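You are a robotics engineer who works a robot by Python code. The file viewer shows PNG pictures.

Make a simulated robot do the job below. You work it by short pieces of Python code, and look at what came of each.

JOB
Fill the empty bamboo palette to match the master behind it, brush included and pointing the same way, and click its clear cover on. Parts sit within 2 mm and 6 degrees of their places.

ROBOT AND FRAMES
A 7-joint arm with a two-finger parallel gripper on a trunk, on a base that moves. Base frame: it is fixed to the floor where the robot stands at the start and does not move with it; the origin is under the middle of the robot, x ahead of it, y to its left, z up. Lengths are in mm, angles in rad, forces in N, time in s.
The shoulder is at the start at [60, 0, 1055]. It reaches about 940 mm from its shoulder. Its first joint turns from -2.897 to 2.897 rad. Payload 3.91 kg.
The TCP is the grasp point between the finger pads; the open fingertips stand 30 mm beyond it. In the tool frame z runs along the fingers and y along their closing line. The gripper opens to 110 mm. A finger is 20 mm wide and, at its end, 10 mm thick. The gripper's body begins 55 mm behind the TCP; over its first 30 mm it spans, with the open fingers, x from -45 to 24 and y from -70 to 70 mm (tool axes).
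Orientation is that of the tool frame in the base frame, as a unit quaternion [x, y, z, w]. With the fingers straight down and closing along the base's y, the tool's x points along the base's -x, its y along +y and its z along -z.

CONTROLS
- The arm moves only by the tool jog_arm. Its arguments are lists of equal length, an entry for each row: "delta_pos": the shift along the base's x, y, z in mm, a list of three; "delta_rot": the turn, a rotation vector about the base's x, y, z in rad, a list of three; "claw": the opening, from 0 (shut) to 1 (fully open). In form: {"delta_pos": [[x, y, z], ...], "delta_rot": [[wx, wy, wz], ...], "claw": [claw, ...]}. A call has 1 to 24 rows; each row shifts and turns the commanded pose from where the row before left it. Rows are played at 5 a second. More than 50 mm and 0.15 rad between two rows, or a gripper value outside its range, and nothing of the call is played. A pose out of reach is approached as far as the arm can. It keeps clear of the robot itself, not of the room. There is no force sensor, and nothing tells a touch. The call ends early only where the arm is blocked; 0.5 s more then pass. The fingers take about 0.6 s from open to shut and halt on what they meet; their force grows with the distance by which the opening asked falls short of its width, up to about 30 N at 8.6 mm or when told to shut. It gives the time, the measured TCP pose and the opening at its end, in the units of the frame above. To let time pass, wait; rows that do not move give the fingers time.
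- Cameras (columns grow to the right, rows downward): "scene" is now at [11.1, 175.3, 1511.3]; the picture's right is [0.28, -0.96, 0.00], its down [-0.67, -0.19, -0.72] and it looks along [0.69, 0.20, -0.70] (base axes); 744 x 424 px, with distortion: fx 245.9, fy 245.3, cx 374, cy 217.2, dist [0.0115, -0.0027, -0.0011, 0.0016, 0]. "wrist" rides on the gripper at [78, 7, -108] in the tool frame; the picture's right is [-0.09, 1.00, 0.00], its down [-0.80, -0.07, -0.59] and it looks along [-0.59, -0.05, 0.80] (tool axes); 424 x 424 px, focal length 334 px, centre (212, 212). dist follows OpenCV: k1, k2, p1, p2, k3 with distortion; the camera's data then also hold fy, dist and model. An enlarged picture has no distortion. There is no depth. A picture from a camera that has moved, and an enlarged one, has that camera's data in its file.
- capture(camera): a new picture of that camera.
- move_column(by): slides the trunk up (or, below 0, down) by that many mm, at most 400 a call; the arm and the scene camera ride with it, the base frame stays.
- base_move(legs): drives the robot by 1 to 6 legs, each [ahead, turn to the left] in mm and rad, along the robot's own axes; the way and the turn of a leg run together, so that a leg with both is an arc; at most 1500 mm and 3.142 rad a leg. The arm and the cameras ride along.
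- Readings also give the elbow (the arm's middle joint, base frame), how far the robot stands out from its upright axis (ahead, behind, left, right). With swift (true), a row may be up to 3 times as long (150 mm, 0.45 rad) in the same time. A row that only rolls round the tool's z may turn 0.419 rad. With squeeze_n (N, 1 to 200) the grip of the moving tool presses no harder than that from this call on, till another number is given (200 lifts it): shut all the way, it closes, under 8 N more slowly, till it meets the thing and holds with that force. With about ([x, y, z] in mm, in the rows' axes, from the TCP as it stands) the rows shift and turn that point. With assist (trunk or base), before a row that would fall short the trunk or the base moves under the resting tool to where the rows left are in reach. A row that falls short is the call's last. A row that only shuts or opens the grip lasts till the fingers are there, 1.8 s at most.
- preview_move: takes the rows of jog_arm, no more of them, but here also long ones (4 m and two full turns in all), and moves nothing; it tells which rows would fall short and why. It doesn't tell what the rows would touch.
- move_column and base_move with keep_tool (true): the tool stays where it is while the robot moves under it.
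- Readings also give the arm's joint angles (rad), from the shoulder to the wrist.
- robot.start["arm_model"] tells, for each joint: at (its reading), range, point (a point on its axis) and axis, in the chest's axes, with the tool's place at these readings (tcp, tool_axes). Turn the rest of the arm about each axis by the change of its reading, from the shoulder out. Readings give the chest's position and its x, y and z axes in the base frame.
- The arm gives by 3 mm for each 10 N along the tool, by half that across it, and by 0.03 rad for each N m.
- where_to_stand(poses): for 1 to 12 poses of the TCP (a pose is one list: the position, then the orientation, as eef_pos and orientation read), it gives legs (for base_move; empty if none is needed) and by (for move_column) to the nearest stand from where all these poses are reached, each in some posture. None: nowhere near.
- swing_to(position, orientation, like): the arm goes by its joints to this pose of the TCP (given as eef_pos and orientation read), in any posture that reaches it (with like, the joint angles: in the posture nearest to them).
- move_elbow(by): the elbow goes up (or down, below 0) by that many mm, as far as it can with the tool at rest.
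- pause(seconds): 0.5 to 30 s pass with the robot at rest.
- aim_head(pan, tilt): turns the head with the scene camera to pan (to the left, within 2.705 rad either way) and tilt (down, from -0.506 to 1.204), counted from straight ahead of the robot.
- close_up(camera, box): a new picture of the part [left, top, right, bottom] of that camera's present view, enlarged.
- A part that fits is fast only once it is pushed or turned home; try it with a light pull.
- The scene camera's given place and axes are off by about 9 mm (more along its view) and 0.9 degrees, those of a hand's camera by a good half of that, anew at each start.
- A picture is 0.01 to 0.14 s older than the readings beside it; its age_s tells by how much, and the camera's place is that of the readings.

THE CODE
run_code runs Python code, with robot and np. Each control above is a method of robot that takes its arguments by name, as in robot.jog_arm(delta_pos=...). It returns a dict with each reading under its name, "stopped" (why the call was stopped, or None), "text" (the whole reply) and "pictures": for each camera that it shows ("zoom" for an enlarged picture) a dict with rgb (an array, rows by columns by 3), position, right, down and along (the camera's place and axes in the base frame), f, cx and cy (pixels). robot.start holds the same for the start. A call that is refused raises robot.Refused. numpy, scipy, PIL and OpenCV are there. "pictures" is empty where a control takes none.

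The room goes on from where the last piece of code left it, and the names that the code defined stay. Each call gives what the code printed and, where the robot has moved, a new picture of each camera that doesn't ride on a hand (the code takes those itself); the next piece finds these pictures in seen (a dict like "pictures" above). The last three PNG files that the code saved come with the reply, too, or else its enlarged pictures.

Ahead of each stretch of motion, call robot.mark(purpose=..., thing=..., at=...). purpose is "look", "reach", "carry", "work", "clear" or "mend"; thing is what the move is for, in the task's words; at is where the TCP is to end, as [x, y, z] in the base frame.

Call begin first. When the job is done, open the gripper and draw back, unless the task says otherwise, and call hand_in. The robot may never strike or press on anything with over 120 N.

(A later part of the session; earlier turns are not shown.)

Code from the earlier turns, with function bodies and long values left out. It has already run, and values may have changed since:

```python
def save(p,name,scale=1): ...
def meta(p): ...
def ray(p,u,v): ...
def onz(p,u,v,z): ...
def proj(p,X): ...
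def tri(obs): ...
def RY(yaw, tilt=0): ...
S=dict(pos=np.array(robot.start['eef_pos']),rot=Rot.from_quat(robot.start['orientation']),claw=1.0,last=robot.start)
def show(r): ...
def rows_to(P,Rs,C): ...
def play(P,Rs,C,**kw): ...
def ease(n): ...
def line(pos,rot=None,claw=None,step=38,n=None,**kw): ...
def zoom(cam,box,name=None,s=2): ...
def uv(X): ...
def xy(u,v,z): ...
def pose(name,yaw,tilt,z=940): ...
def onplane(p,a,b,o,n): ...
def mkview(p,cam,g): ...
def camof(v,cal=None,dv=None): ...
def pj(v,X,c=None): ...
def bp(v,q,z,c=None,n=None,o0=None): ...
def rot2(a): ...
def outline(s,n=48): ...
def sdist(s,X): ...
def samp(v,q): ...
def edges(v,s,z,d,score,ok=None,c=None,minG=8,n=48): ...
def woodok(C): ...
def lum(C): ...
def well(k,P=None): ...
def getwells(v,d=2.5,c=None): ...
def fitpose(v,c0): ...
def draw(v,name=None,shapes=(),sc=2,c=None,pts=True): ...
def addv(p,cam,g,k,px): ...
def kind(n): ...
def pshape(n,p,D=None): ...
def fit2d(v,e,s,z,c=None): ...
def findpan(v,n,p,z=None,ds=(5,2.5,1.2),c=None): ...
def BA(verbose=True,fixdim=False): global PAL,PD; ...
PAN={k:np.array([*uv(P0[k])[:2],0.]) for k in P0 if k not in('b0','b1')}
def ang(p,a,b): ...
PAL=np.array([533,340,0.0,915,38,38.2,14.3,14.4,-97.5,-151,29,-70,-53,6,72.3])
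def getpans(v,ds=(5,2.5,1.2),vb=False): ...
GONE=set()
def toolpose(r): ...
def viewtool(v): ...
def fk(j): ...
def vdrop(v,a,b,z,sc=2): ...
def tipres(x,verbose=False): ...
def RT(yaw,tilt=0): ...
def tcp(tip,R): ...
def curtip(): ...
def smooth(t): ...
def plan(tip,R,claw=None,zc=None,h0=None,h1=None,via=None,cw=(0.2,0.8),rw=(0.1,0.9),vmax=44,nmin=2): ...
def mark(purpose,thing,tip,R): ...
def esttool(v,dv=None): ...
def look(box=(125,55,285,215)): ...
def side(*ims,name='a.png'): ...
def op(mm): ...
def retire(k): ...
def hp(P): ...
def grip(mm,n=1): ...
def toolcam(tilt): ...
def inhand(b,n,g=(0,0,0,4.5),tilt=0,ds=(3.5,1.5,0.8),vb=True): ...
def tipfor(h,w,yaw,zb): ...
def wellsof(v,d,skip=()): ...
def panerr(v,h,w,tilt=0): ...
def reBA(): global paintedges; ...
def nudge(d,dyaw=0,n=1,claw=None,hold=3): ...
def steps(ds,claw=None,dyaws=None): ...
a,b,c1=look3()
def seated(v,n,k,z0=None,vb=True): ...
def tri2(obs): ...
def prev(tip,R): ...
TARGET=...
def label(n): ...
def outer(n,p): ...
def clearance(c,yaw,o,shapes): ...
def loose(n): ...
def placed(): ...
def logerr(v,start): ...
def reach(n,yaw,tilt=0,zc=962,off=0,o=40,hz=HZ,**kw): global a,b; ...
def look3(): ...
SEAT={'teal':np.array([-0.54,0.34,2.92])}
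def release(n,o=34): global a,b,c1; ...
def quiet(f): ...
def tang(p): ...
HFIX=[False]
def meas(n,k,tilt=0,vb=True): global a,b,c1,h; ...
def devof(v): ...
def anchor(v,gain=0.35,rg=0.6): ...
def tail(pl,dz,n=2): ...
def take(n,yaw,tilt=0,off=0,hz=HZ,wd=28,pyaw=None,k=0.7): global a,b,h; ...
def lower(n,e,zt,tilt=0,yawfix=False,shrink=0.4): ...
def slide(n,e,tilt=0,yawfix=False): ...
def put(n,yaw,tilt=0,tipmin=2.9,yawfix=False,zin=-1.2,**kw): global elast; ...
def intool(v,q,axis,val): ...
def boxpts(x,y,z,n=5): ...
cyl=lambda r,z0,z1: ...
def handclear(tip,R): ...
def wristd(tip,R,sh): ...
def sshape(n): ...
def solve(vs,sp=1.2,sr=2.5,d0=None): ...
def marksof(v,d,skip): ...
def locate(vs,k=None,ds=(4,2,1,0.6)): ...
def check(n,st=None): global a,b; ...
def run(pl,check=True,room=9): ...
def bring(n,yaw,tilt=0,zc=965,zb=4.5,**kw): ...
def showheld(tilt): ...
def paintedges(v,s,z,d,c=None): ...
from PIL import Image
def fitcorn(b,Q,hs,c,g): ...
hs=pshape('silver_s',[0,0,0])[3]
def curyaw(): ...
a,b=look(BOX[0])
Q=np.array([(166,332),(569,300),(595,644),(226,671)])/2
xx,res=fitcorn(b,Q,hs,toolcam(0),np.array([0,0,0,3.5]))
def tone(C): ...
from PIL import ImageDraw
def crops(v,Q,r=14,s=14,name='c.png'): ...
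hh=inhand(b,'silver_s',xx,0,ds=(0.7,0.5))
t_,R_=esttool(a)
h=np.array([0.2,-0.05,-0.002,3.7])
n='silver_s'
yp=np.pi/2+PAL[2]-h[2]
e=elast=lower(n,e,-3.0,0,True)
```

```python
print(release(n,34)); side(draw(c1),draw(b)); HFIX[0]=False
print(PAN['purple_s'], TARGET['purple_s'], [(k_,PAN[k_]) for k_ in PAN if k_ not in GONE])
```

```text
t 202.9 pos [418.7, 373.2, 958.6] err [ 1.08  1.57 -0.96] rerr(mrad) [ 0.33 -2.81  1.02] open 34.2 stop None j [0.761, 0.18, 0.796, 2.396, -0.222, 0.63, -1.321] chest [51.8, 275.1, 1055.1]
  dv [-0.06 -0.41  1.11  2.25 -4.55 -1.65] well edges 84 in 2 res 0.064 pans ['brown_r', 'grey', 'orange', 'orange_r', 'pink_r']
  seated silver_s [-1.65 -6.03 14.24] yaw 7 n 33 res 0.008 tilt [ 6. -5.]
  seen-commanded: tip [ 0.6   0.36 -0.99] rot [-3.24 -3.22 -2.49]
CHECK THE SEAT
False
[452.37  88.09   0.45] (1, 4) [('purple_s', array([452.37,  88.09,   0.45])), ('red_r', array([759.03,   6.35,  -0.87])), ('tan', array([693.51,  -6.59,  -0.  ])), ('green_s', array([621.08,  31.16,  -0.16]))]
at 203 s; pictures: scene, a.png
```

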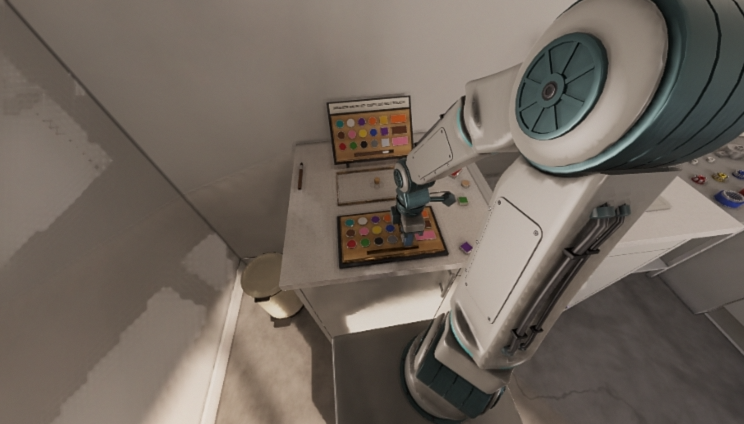

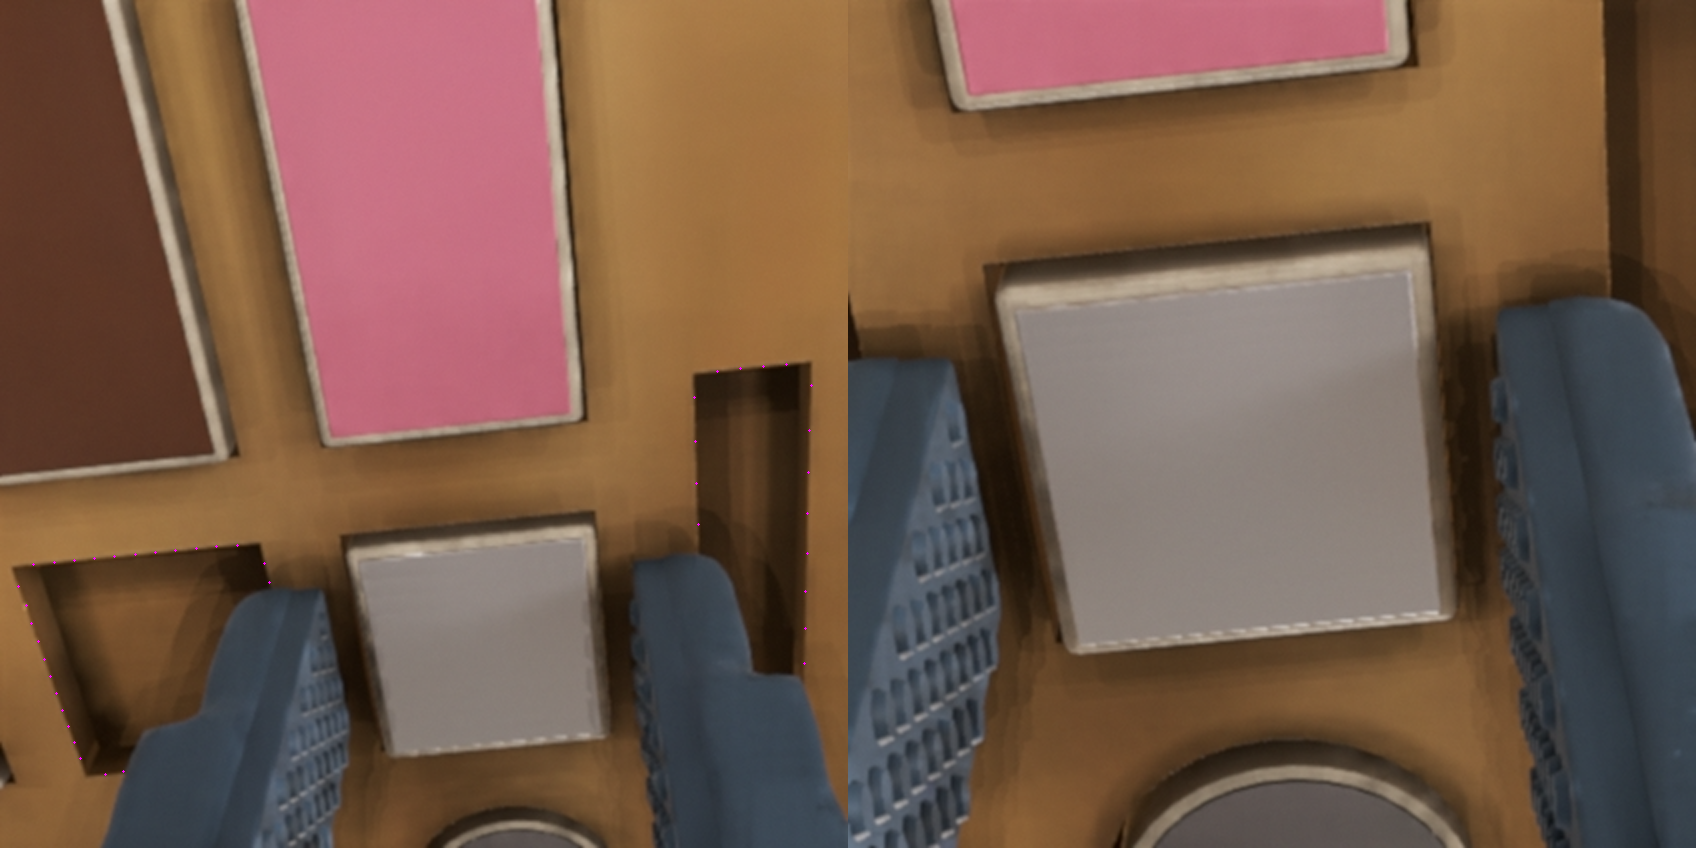

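```python
Q=np.array([(166,311),(565,270),(590,613),(234,646)])/2
w_=well((2,4))
xx,res=fitcorn(b,Q,hs,None,np.array([w_[0],w_[1],w_[2],PAL[3]+3])); print(xx-[w_[0],w_[1],w_[2],PAL[3]],res)
SEAT['silver_s']=np.array([xx[0]-w_[0],xx[1]-w_[1],3.0]) if len(SEAT['gold_s'])==3 else None
print(SEAT['gold_s'],SEAT['silver_s'])
crops(b,Q)
print(clearance(np.array([*well((1,4))[:2],PAL[3]+4]),PAL[2],34,placed()), clearance(np.array([*well((1,4))[:2],PAL[3]+4]),PAL[2]+np.pi/2,34,placed()))
for k_ in [(1,3),(1,4),(1,5),(0,4),(2,4),'slot']: print(k_,np.round(well(k_),2))
```

```text
[-0.47  0.47  0.01  2.83] [ 0.49 -0.22 -0.86  0.53  1.34 -0.14 -0.93 -0.21]
[0.42 0.07 3.16] [-0.47  0.47  3.  ]
(-2.4, 'blue') (-3.5, 'gold_s')
(1, 3) [542.36 283.69  -0.03  14.33  14.33   1.  ]
(1, 4) [541.21 244.58  -0.03  14.34  14.34   0.  ]
(1, 5) [539.65 191.53  -0.03  14.34  28.41   0.  ]
(0, 4) [579.18 243.46  -0.03  14.34  14.34   0.  ]
(2, 4) [503.24 245.69  -0.03  14.34  14.34   0.  ]
slot [472.5  289.72  -0.03   6.05  71.45   0.  ]
at 203 s; pictures: c.png
```

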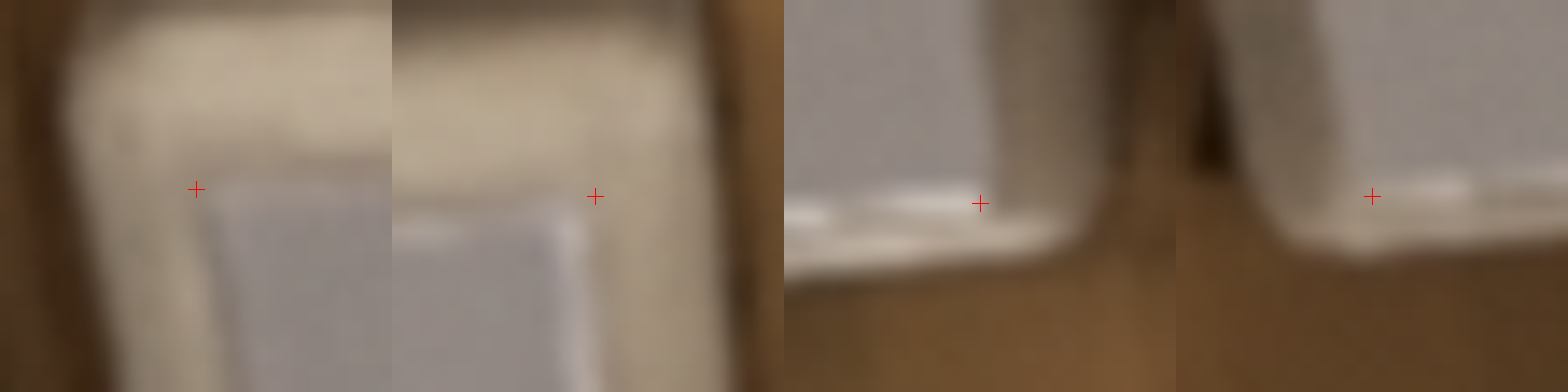

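```python
n='purple_s'; yg=PAN[n][2]
reach(n,yg,zc=958,o=42)
print(check(n)); side(draw(a),draw(b))
```

```text
purple_s finger clearance (99, '')
t 205.8 pos [411.7, 207.4, 956.0] err [-0.38  1.02 -0.41] rerr(mrad) [3.74 1.42 8.86] open 42.4 stop None j [1.009, 0.14, 0.485, 2.414, -0.108, 0.609, -0.894] chest [52.0, 274.9, 1055.1]
  pan seen - map [ 1.63 -0.03  0.  ] n 40 res 0.017 dr 0.01
  dv [ 0.3  -0.5  -0.61  0.43  0.07 -0.03]
  dev [ 0.48 -0.7   0.7 ] [4.83 0.41 8.09]
  pan seen - map [ 0.81 -0.01 -0.  ] n 40 res 0.017 dr 0.01
  dv [ 0.16 -0.23 -0.4   0.27 -0.02 -0.06]
  dev [ 0.88 -0.71  0.7 ] [4.8  0.23 8.06]
True
at 206 s; pictures: scene, a.png
```

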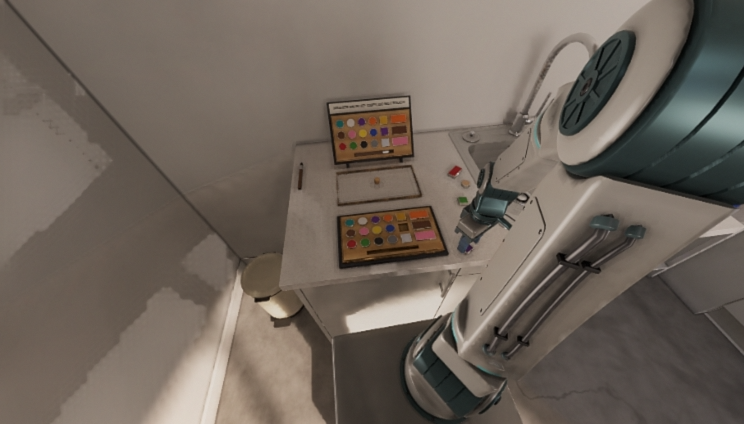

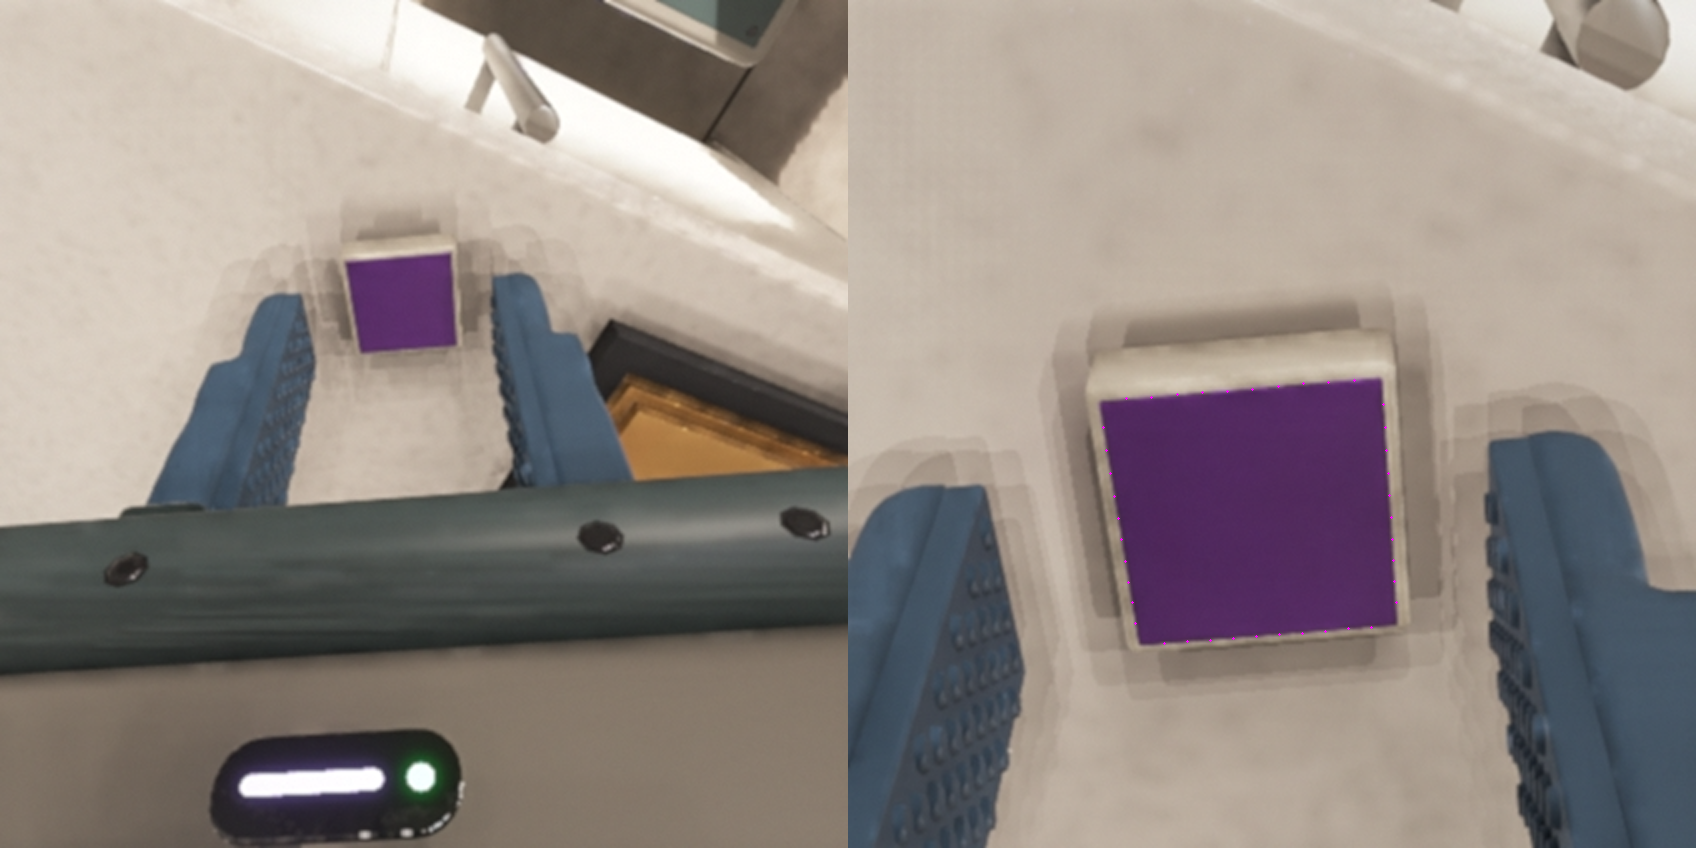

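```python
SV={}
SV['brush']=mkview(zoom('scene',(270,155,340,195),'s_brush.png'),'scene',5)
SV['cover']=mkview(zoom('scene',(325,155,435,217),'s_cover.png'),'scene',5)
SV['pal']=mkview(zoom('scene',(328,200,456,273),'s_pal.png'),'scene',5)
print(inhand(b,n,(0,0,0,-8),0)); b['E'].pop('held',None)
```

```text
in hand [0.634, 0.414, -0.006, -9.803] n 40 res 0.012 | free tilt [ 0.62  0.42 -0.01 -9.77] [1. 1.] 0.012
[ 0.63  0.41 -0.01 -9.8 ]
at 206 s; pictures: s_brush.png, s_cover.png, s_pal.png
```

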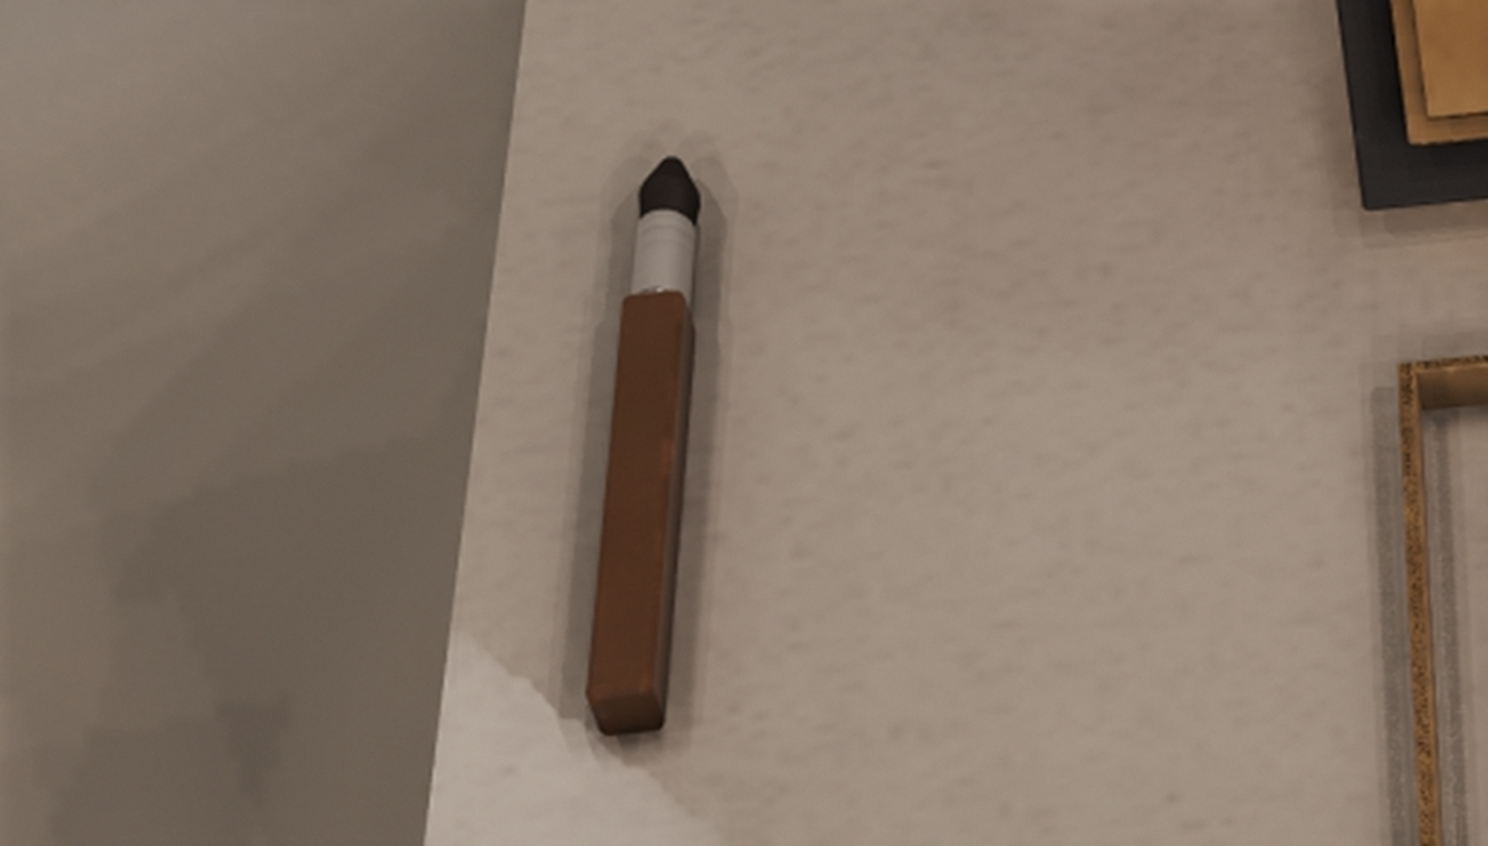

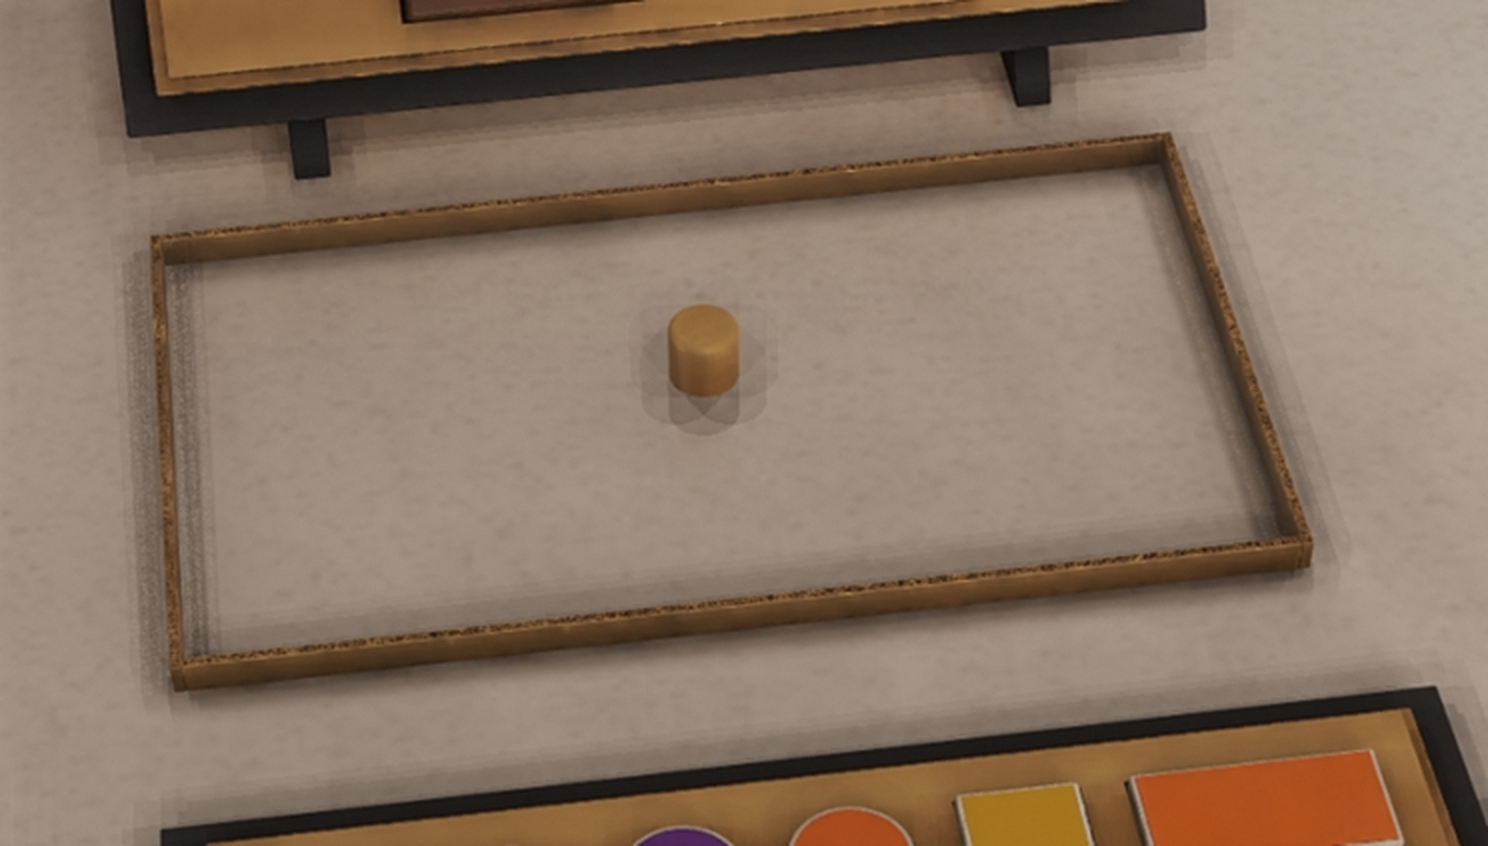

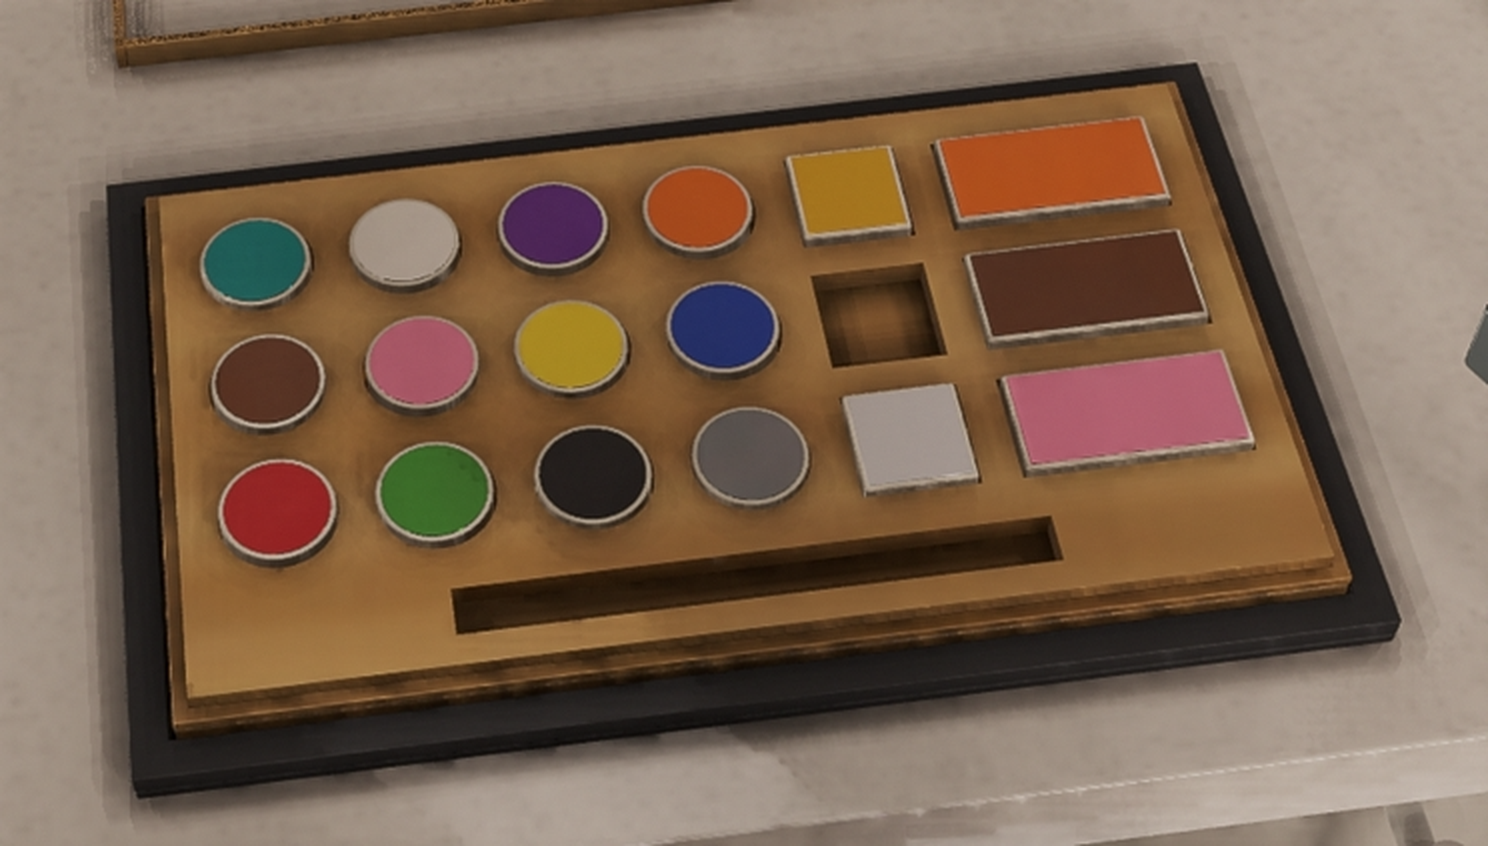

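```python
SV['master']=mkview(zoom('scene',(305,92,435,170),'s_master.png'),'scene',5)
ok=take(n,yg,hz=3.0,pyaw=0); print(ok,h,S['last']['opening']); side(draw(a),draw(b))
```

```text
t 207.2 pos [413.0, 209.5, 944.4] err [0.47 2.49 0.49] rerr(mrad) [1.16 2.58 4.4 ] open 27.0 stop None j [1.047, 0.18, 0.539, 2.423, -0.168, 0.572, -0.826] chest [51.9, 275.0, 1055.0]
  in hand [-1.282, -0.09, -0.002, 4.066] n 38 res 0.015 | free tilt [-1.34 -0.08 -0.    4.19] [-1.  3.] 0.014
True [-1.28 -0.09 -0.    4.07] 27.0
at 207 s; pictures: scene, s_master.png, a.png
```

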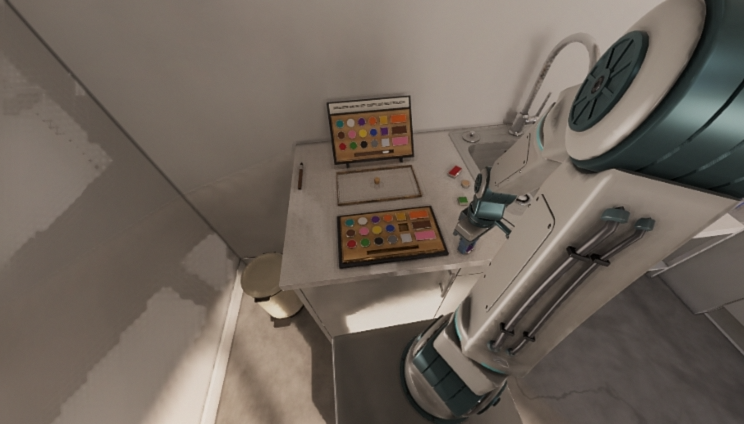

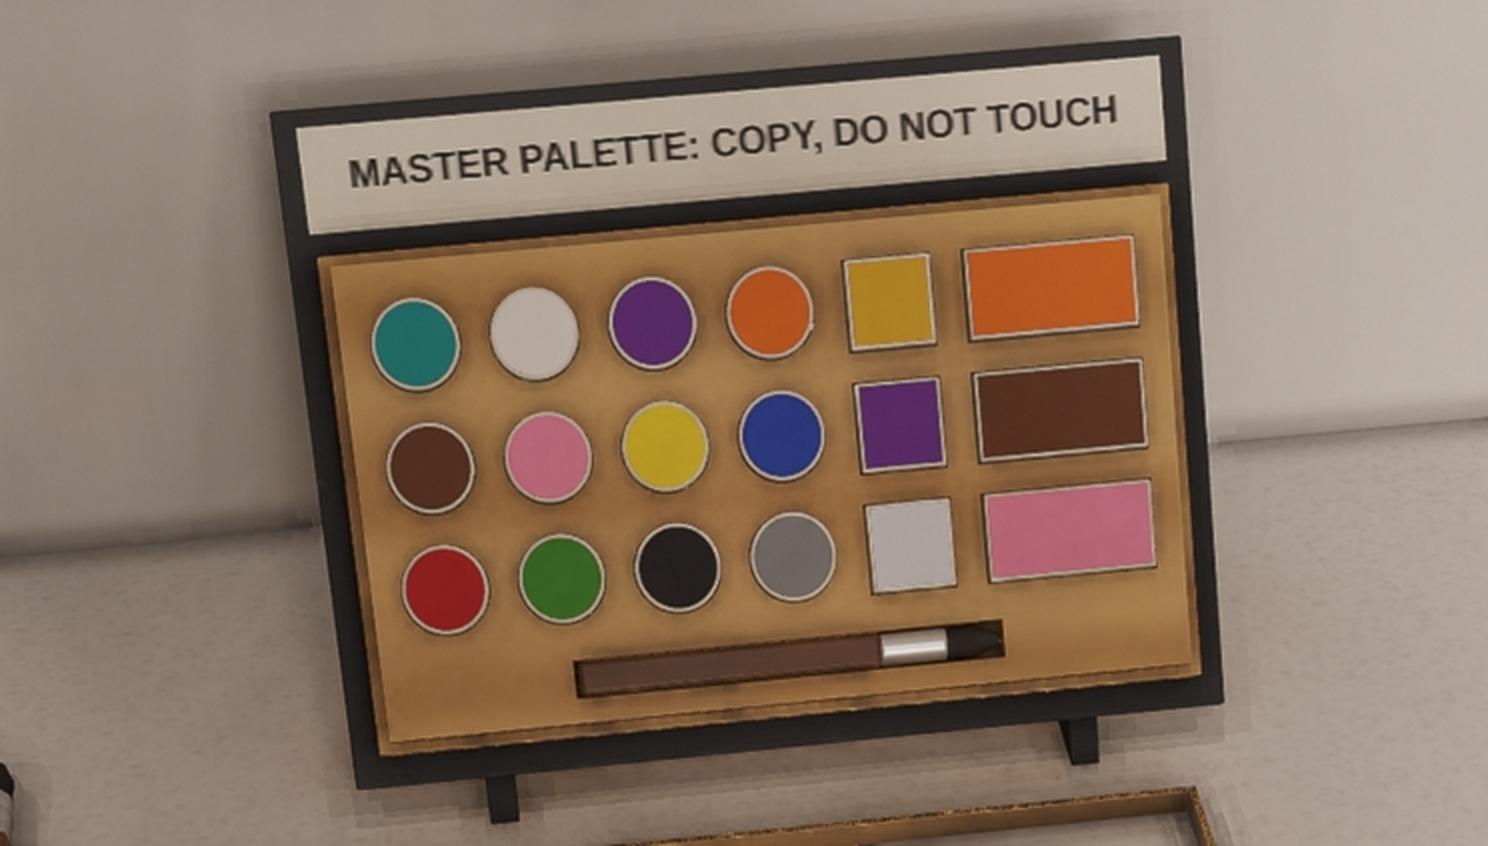

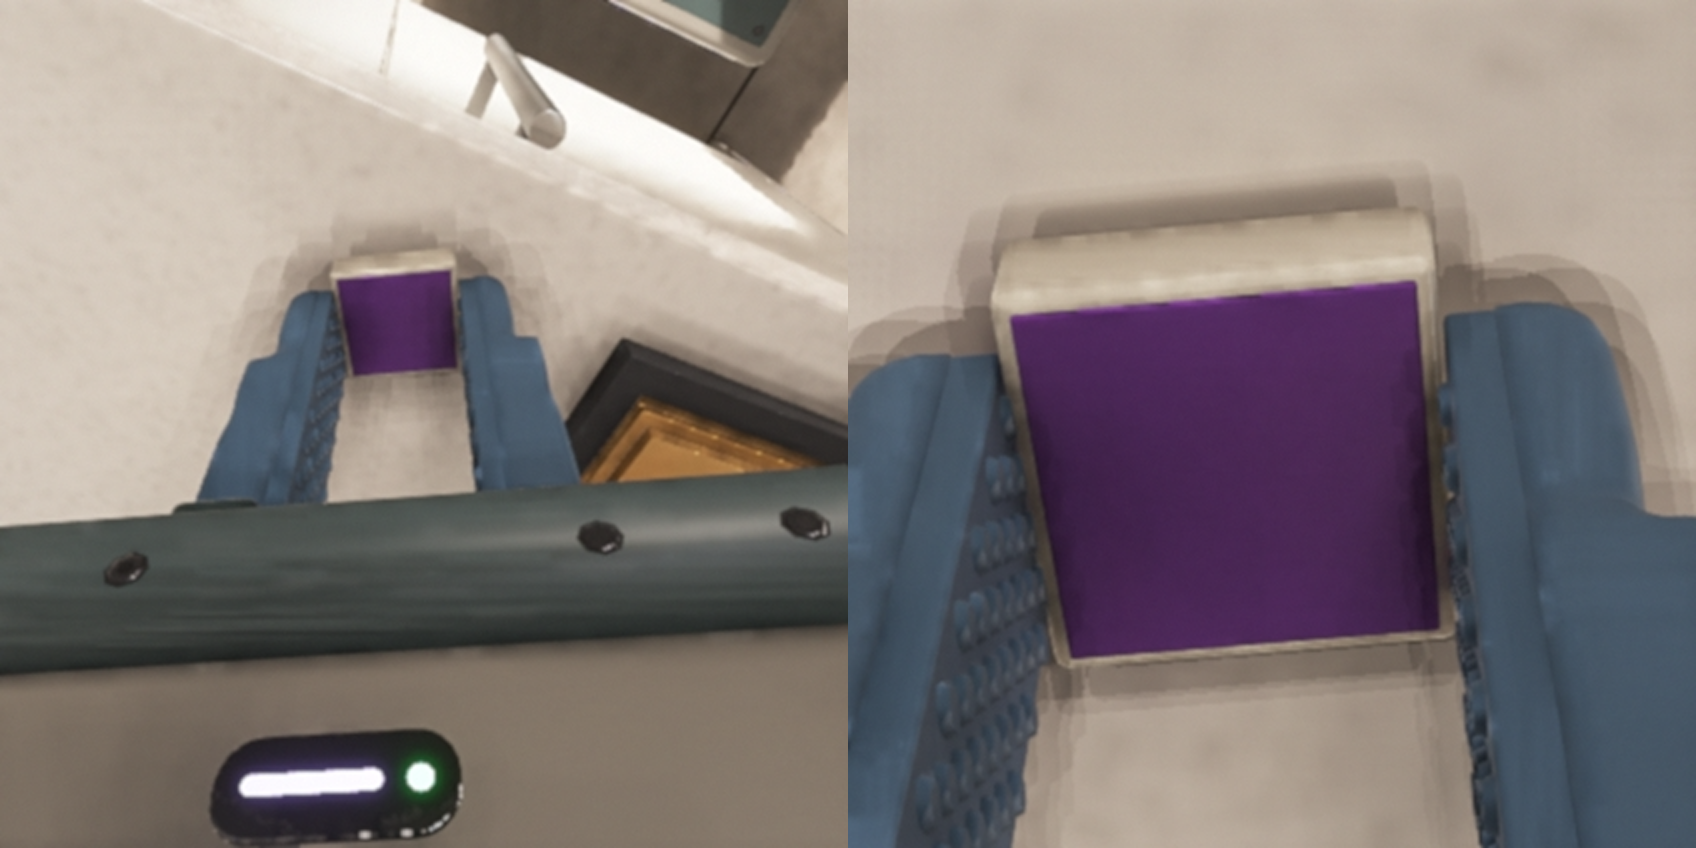

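```python
yp=PAL[2]-h[2]
e=elast=bring(n,yp,0,zb=4,zc=960)
showheld(0)
```

```text
purple_s finger clearance in the palette (-2.4, 'blue')
t 209.3 pos [459.0, 382.6, 966.4] err [2.17 1.22 0.56] rerr(mrad) [ 2.23 -1.74  3.84] open 27.0 stop None j [0.595, 0.243, 0.637, 2.269, -0.225, 0.686, 0.229] chest [51.9, 275.1, 1055.0]
  in hand [-1.228, -0.055, -0.002, 4.056] n 35 res 0.012 | free tilt [-1.18 -0.06 -0.    3.96] [-3. -2.] 0.012
  dv [ 0.05 -1.33 -0.01 -2.37 -0.87  1.07] well edges 40 in 1 res 0.041 pans ['black', 'blue', 'brown_r', 'gold_s', 'grey', 'pink_r', 'yellow']
  ERR [0.72 0.82 4.09] yaw 5.5 lean [-3.11 -1.08]
  dev [0.65 0.79 0.1 ]
at 209 s; pictures: scene, a.png
```

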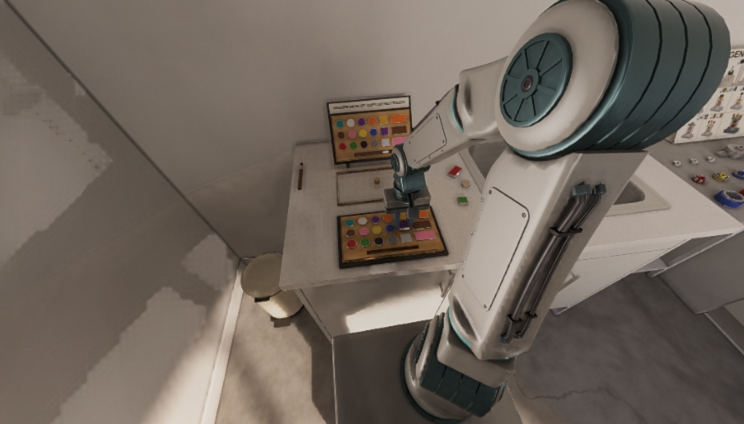

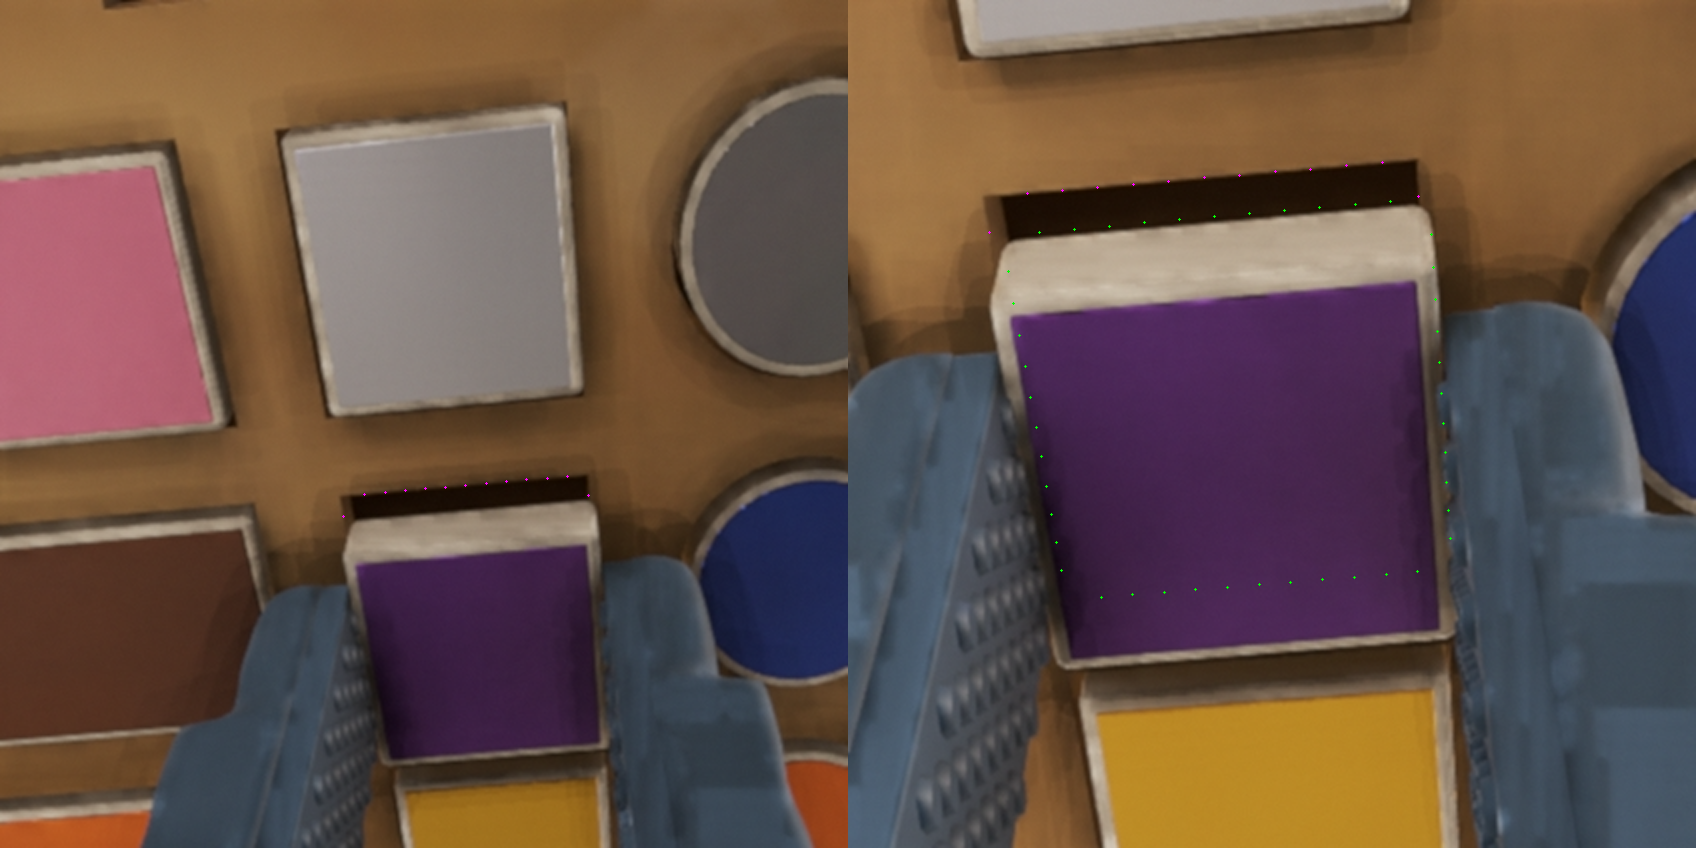

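```python
e=elast=lower(n,e,-2.0,0,False,shrink=0.3); showheld(0)
```

```text
t 210.2 pos [458.0, 380.7, 961.0] err [1.52 0.02 1.21] rerr(mrad) [1.99 0.24 3.84] open 27.0 stop None j [0.595, 0.25, 0.63, 2.276, -0.232, 0.675, 0.232] chest [51.8, 275.0, 1055.1]
  in hand [-1.228, -0.054, -0.002, 4.054] n 35 res 0.013 | free tilt [-1.18 -0.06 -0.    3.96] [-4. -2.] 0.01
  dv [ 0.51 -0.91  0.04 -2.01  0.48  0.79] well edges 6 in 1 res 0.312 pans ['black', 'blue', 'brown_r', 'gold_s', 'grey', 'pink_r', 'yellow']
  ERR [-0.9  -0.78 -0.35] yaw 6.4 lean [-2.62 -2.16]
  asked [-0.53 -0.59] unasked: tangential -1.03 radial -1.08 z 1.65
at 210 s; pictures: scene, a.png
```

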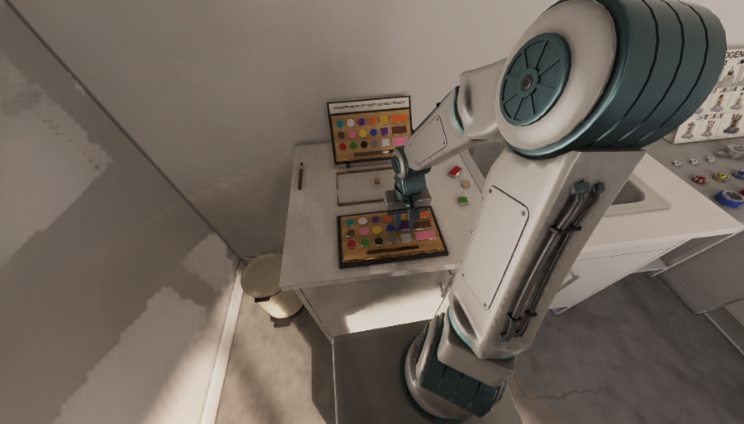

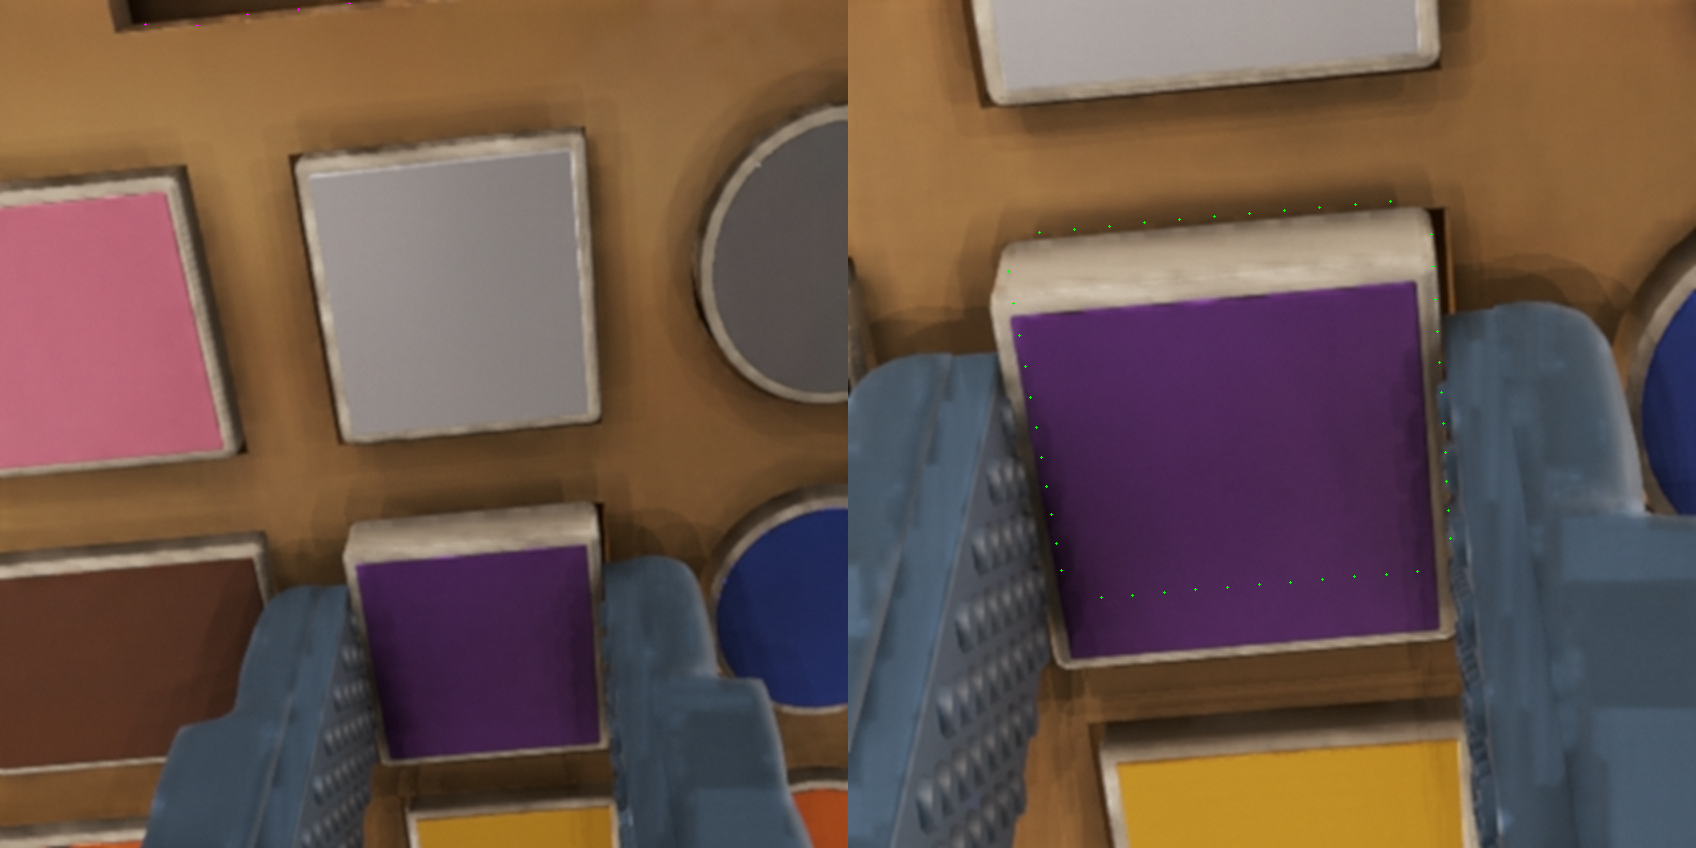

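```python
e=elast=slide(n,e); showheld(0)
```

```text
t 210.9 pos [457.2, 382.8, 959.9] err [0.07 1.13 0.21] rerr(mrad) [ 0.24 -1.99  3.84] open 27.0 stop None j [0.588, 0.253, 0.628, 2.278, -0.237, 0.67, 0.239] chest [51.9, 275.0, 1054.9]
  in hand [-1.249, -0.055, -0.002, 4.085] n 35 res 0.012 | free tilt [-1.19 -0.06 -0.    3.97] [-3. -2.] 0.009
  dv [ 0.05 -2.3  -0.1  -1.61  0.9  -0.14] well edges 1 in 0 res 0.000 pans ['black', 'brown_r', 'grey', 'pink_r', 'yellow']
  ERR [-0.58  0.14 -1.85] yaw 6.3 lean [-3.74 -1.47]
at 211 s; pictures: scene, a.png
```

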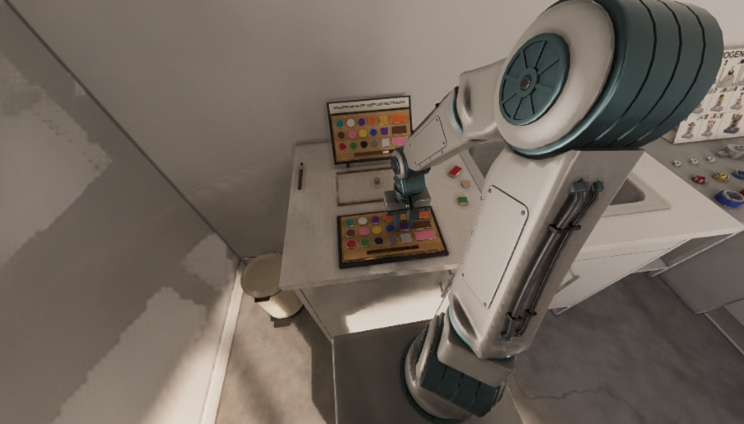

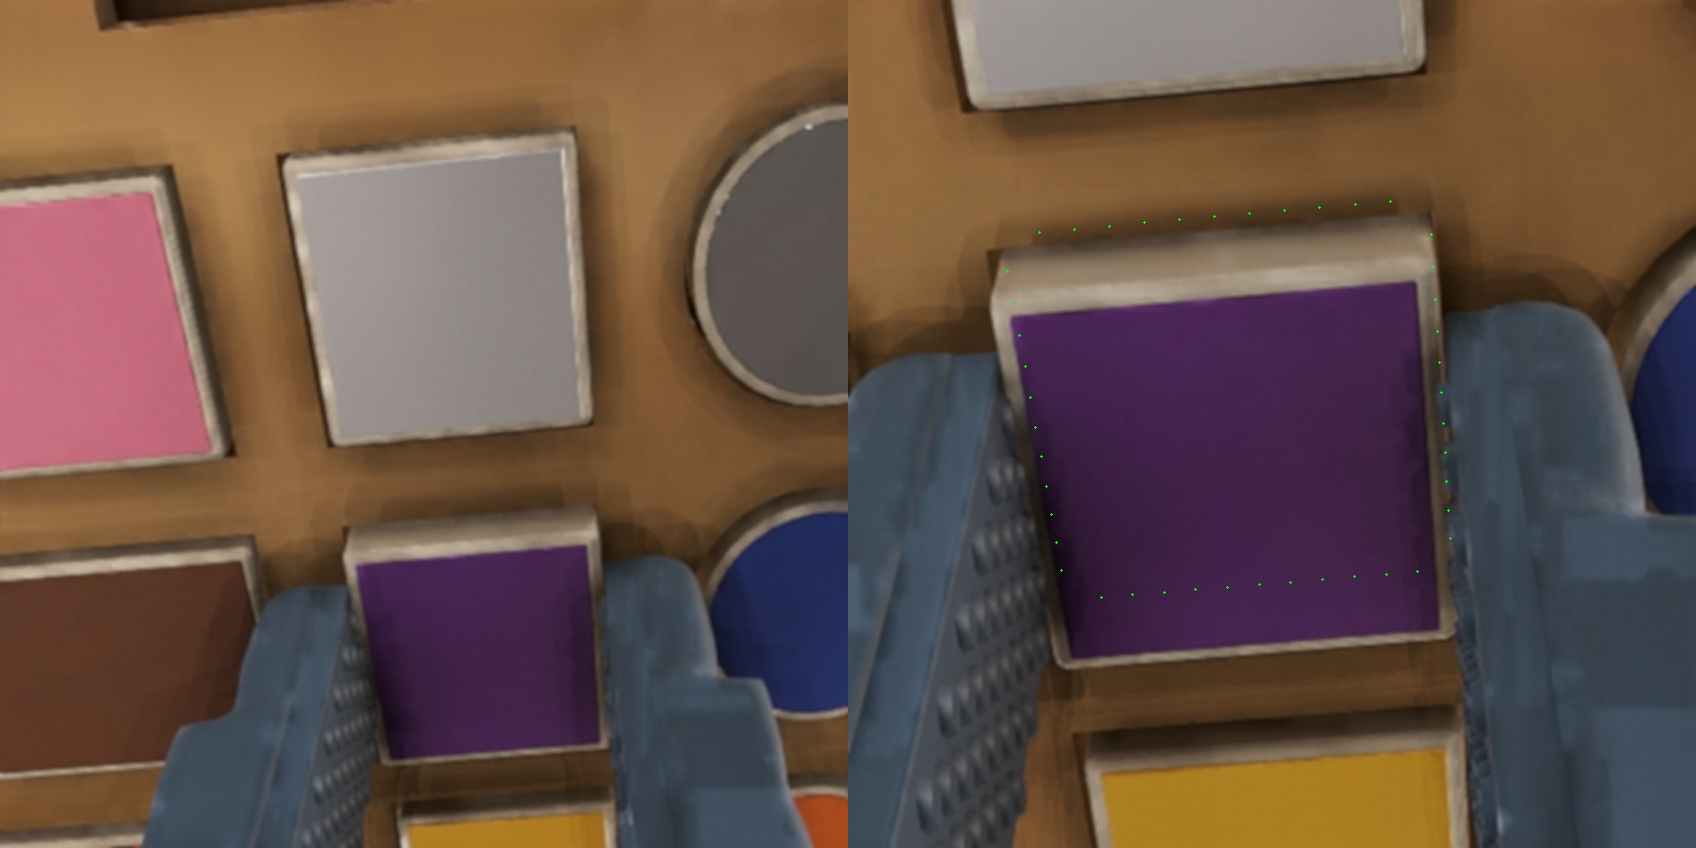

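```python
print(release(n,31)); side(draw(c1),draw(b))
# brush from the scene zoom (2x picture coordinates)
v_=SV['brush']; ZC=907.4
pts={'end_bl':((603,735),ZC),'end_br':((663,729),ZC),'end_tl':((588,690),ZC+10),'end_tr':((659,684),ZC+10),'sh_tl':((623,297),ZC+10),'sh_tr':((685,291),ZC+10),'tip':((672,157),ZC+5.5),'sh_br':((694,335),ZC)}
for k_,(q_,z_) in pts.items(): print(k_,np.round(bp(v_,np.array(q_)/2,z_),1))
# check of the scene calibration with the slot corners
v_=SV['pal']; w_=well('slot')
for q_ in [(452,589),(456,634),(1053,516),(1063,558)]:
    X_=np.ravel(bp(v_,np.array(q_)/2,PAL[3])); print(np.round(rot2(-w_[2])@(X_[:2]-w_[:2]),2))
```

```text
t 211.5 pos [459.1, 382.7, 960.3] err [1.97 1.03 0.61] rerr(mrad) [ 0.24 -1.99  5.82] open 31.2 stop None j [0.586, 0.255, 0.628, 2.274, -0.239, 0.674, 0.241] chest [51.8, 275.1, 1055.0]
  dv [-0.29 -1.66 -1.63 -1.93  0.57  3.03] well edges 1 in 0 res 0.000 pans ['black', 'brown_r', 'gold_s', 'grey', 'pink_r', 'yellow']
  seated purple_s [ 0.24 -0.05  3.57] yaw -1 n 40 res 0.021 tilt [-3. -6.]
  seen-commanded: tip [-0.13  0.19  0.74] rot [ 1.53 -3.15  6.39]
True
end_bl [771.8 557.1 907.4]
end_br [771.4 547.5 907.4]
end_tl [771.9 556.9 917.4]
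end_tr [771.2 545.6 917.4]
sh_tl [869.2 554.6 917.4]
sh_tr [868.9 544.  917.4]
tip [912.1 548.5 912.9]
sh_br [869.2 544.9 907.4]
[ 6.15 70.11]
[-5.92 70.49]
[  6.15 -73.05]
[ -5.47 -72.6 ]
at 212 s; pictures: scene, a.png
```

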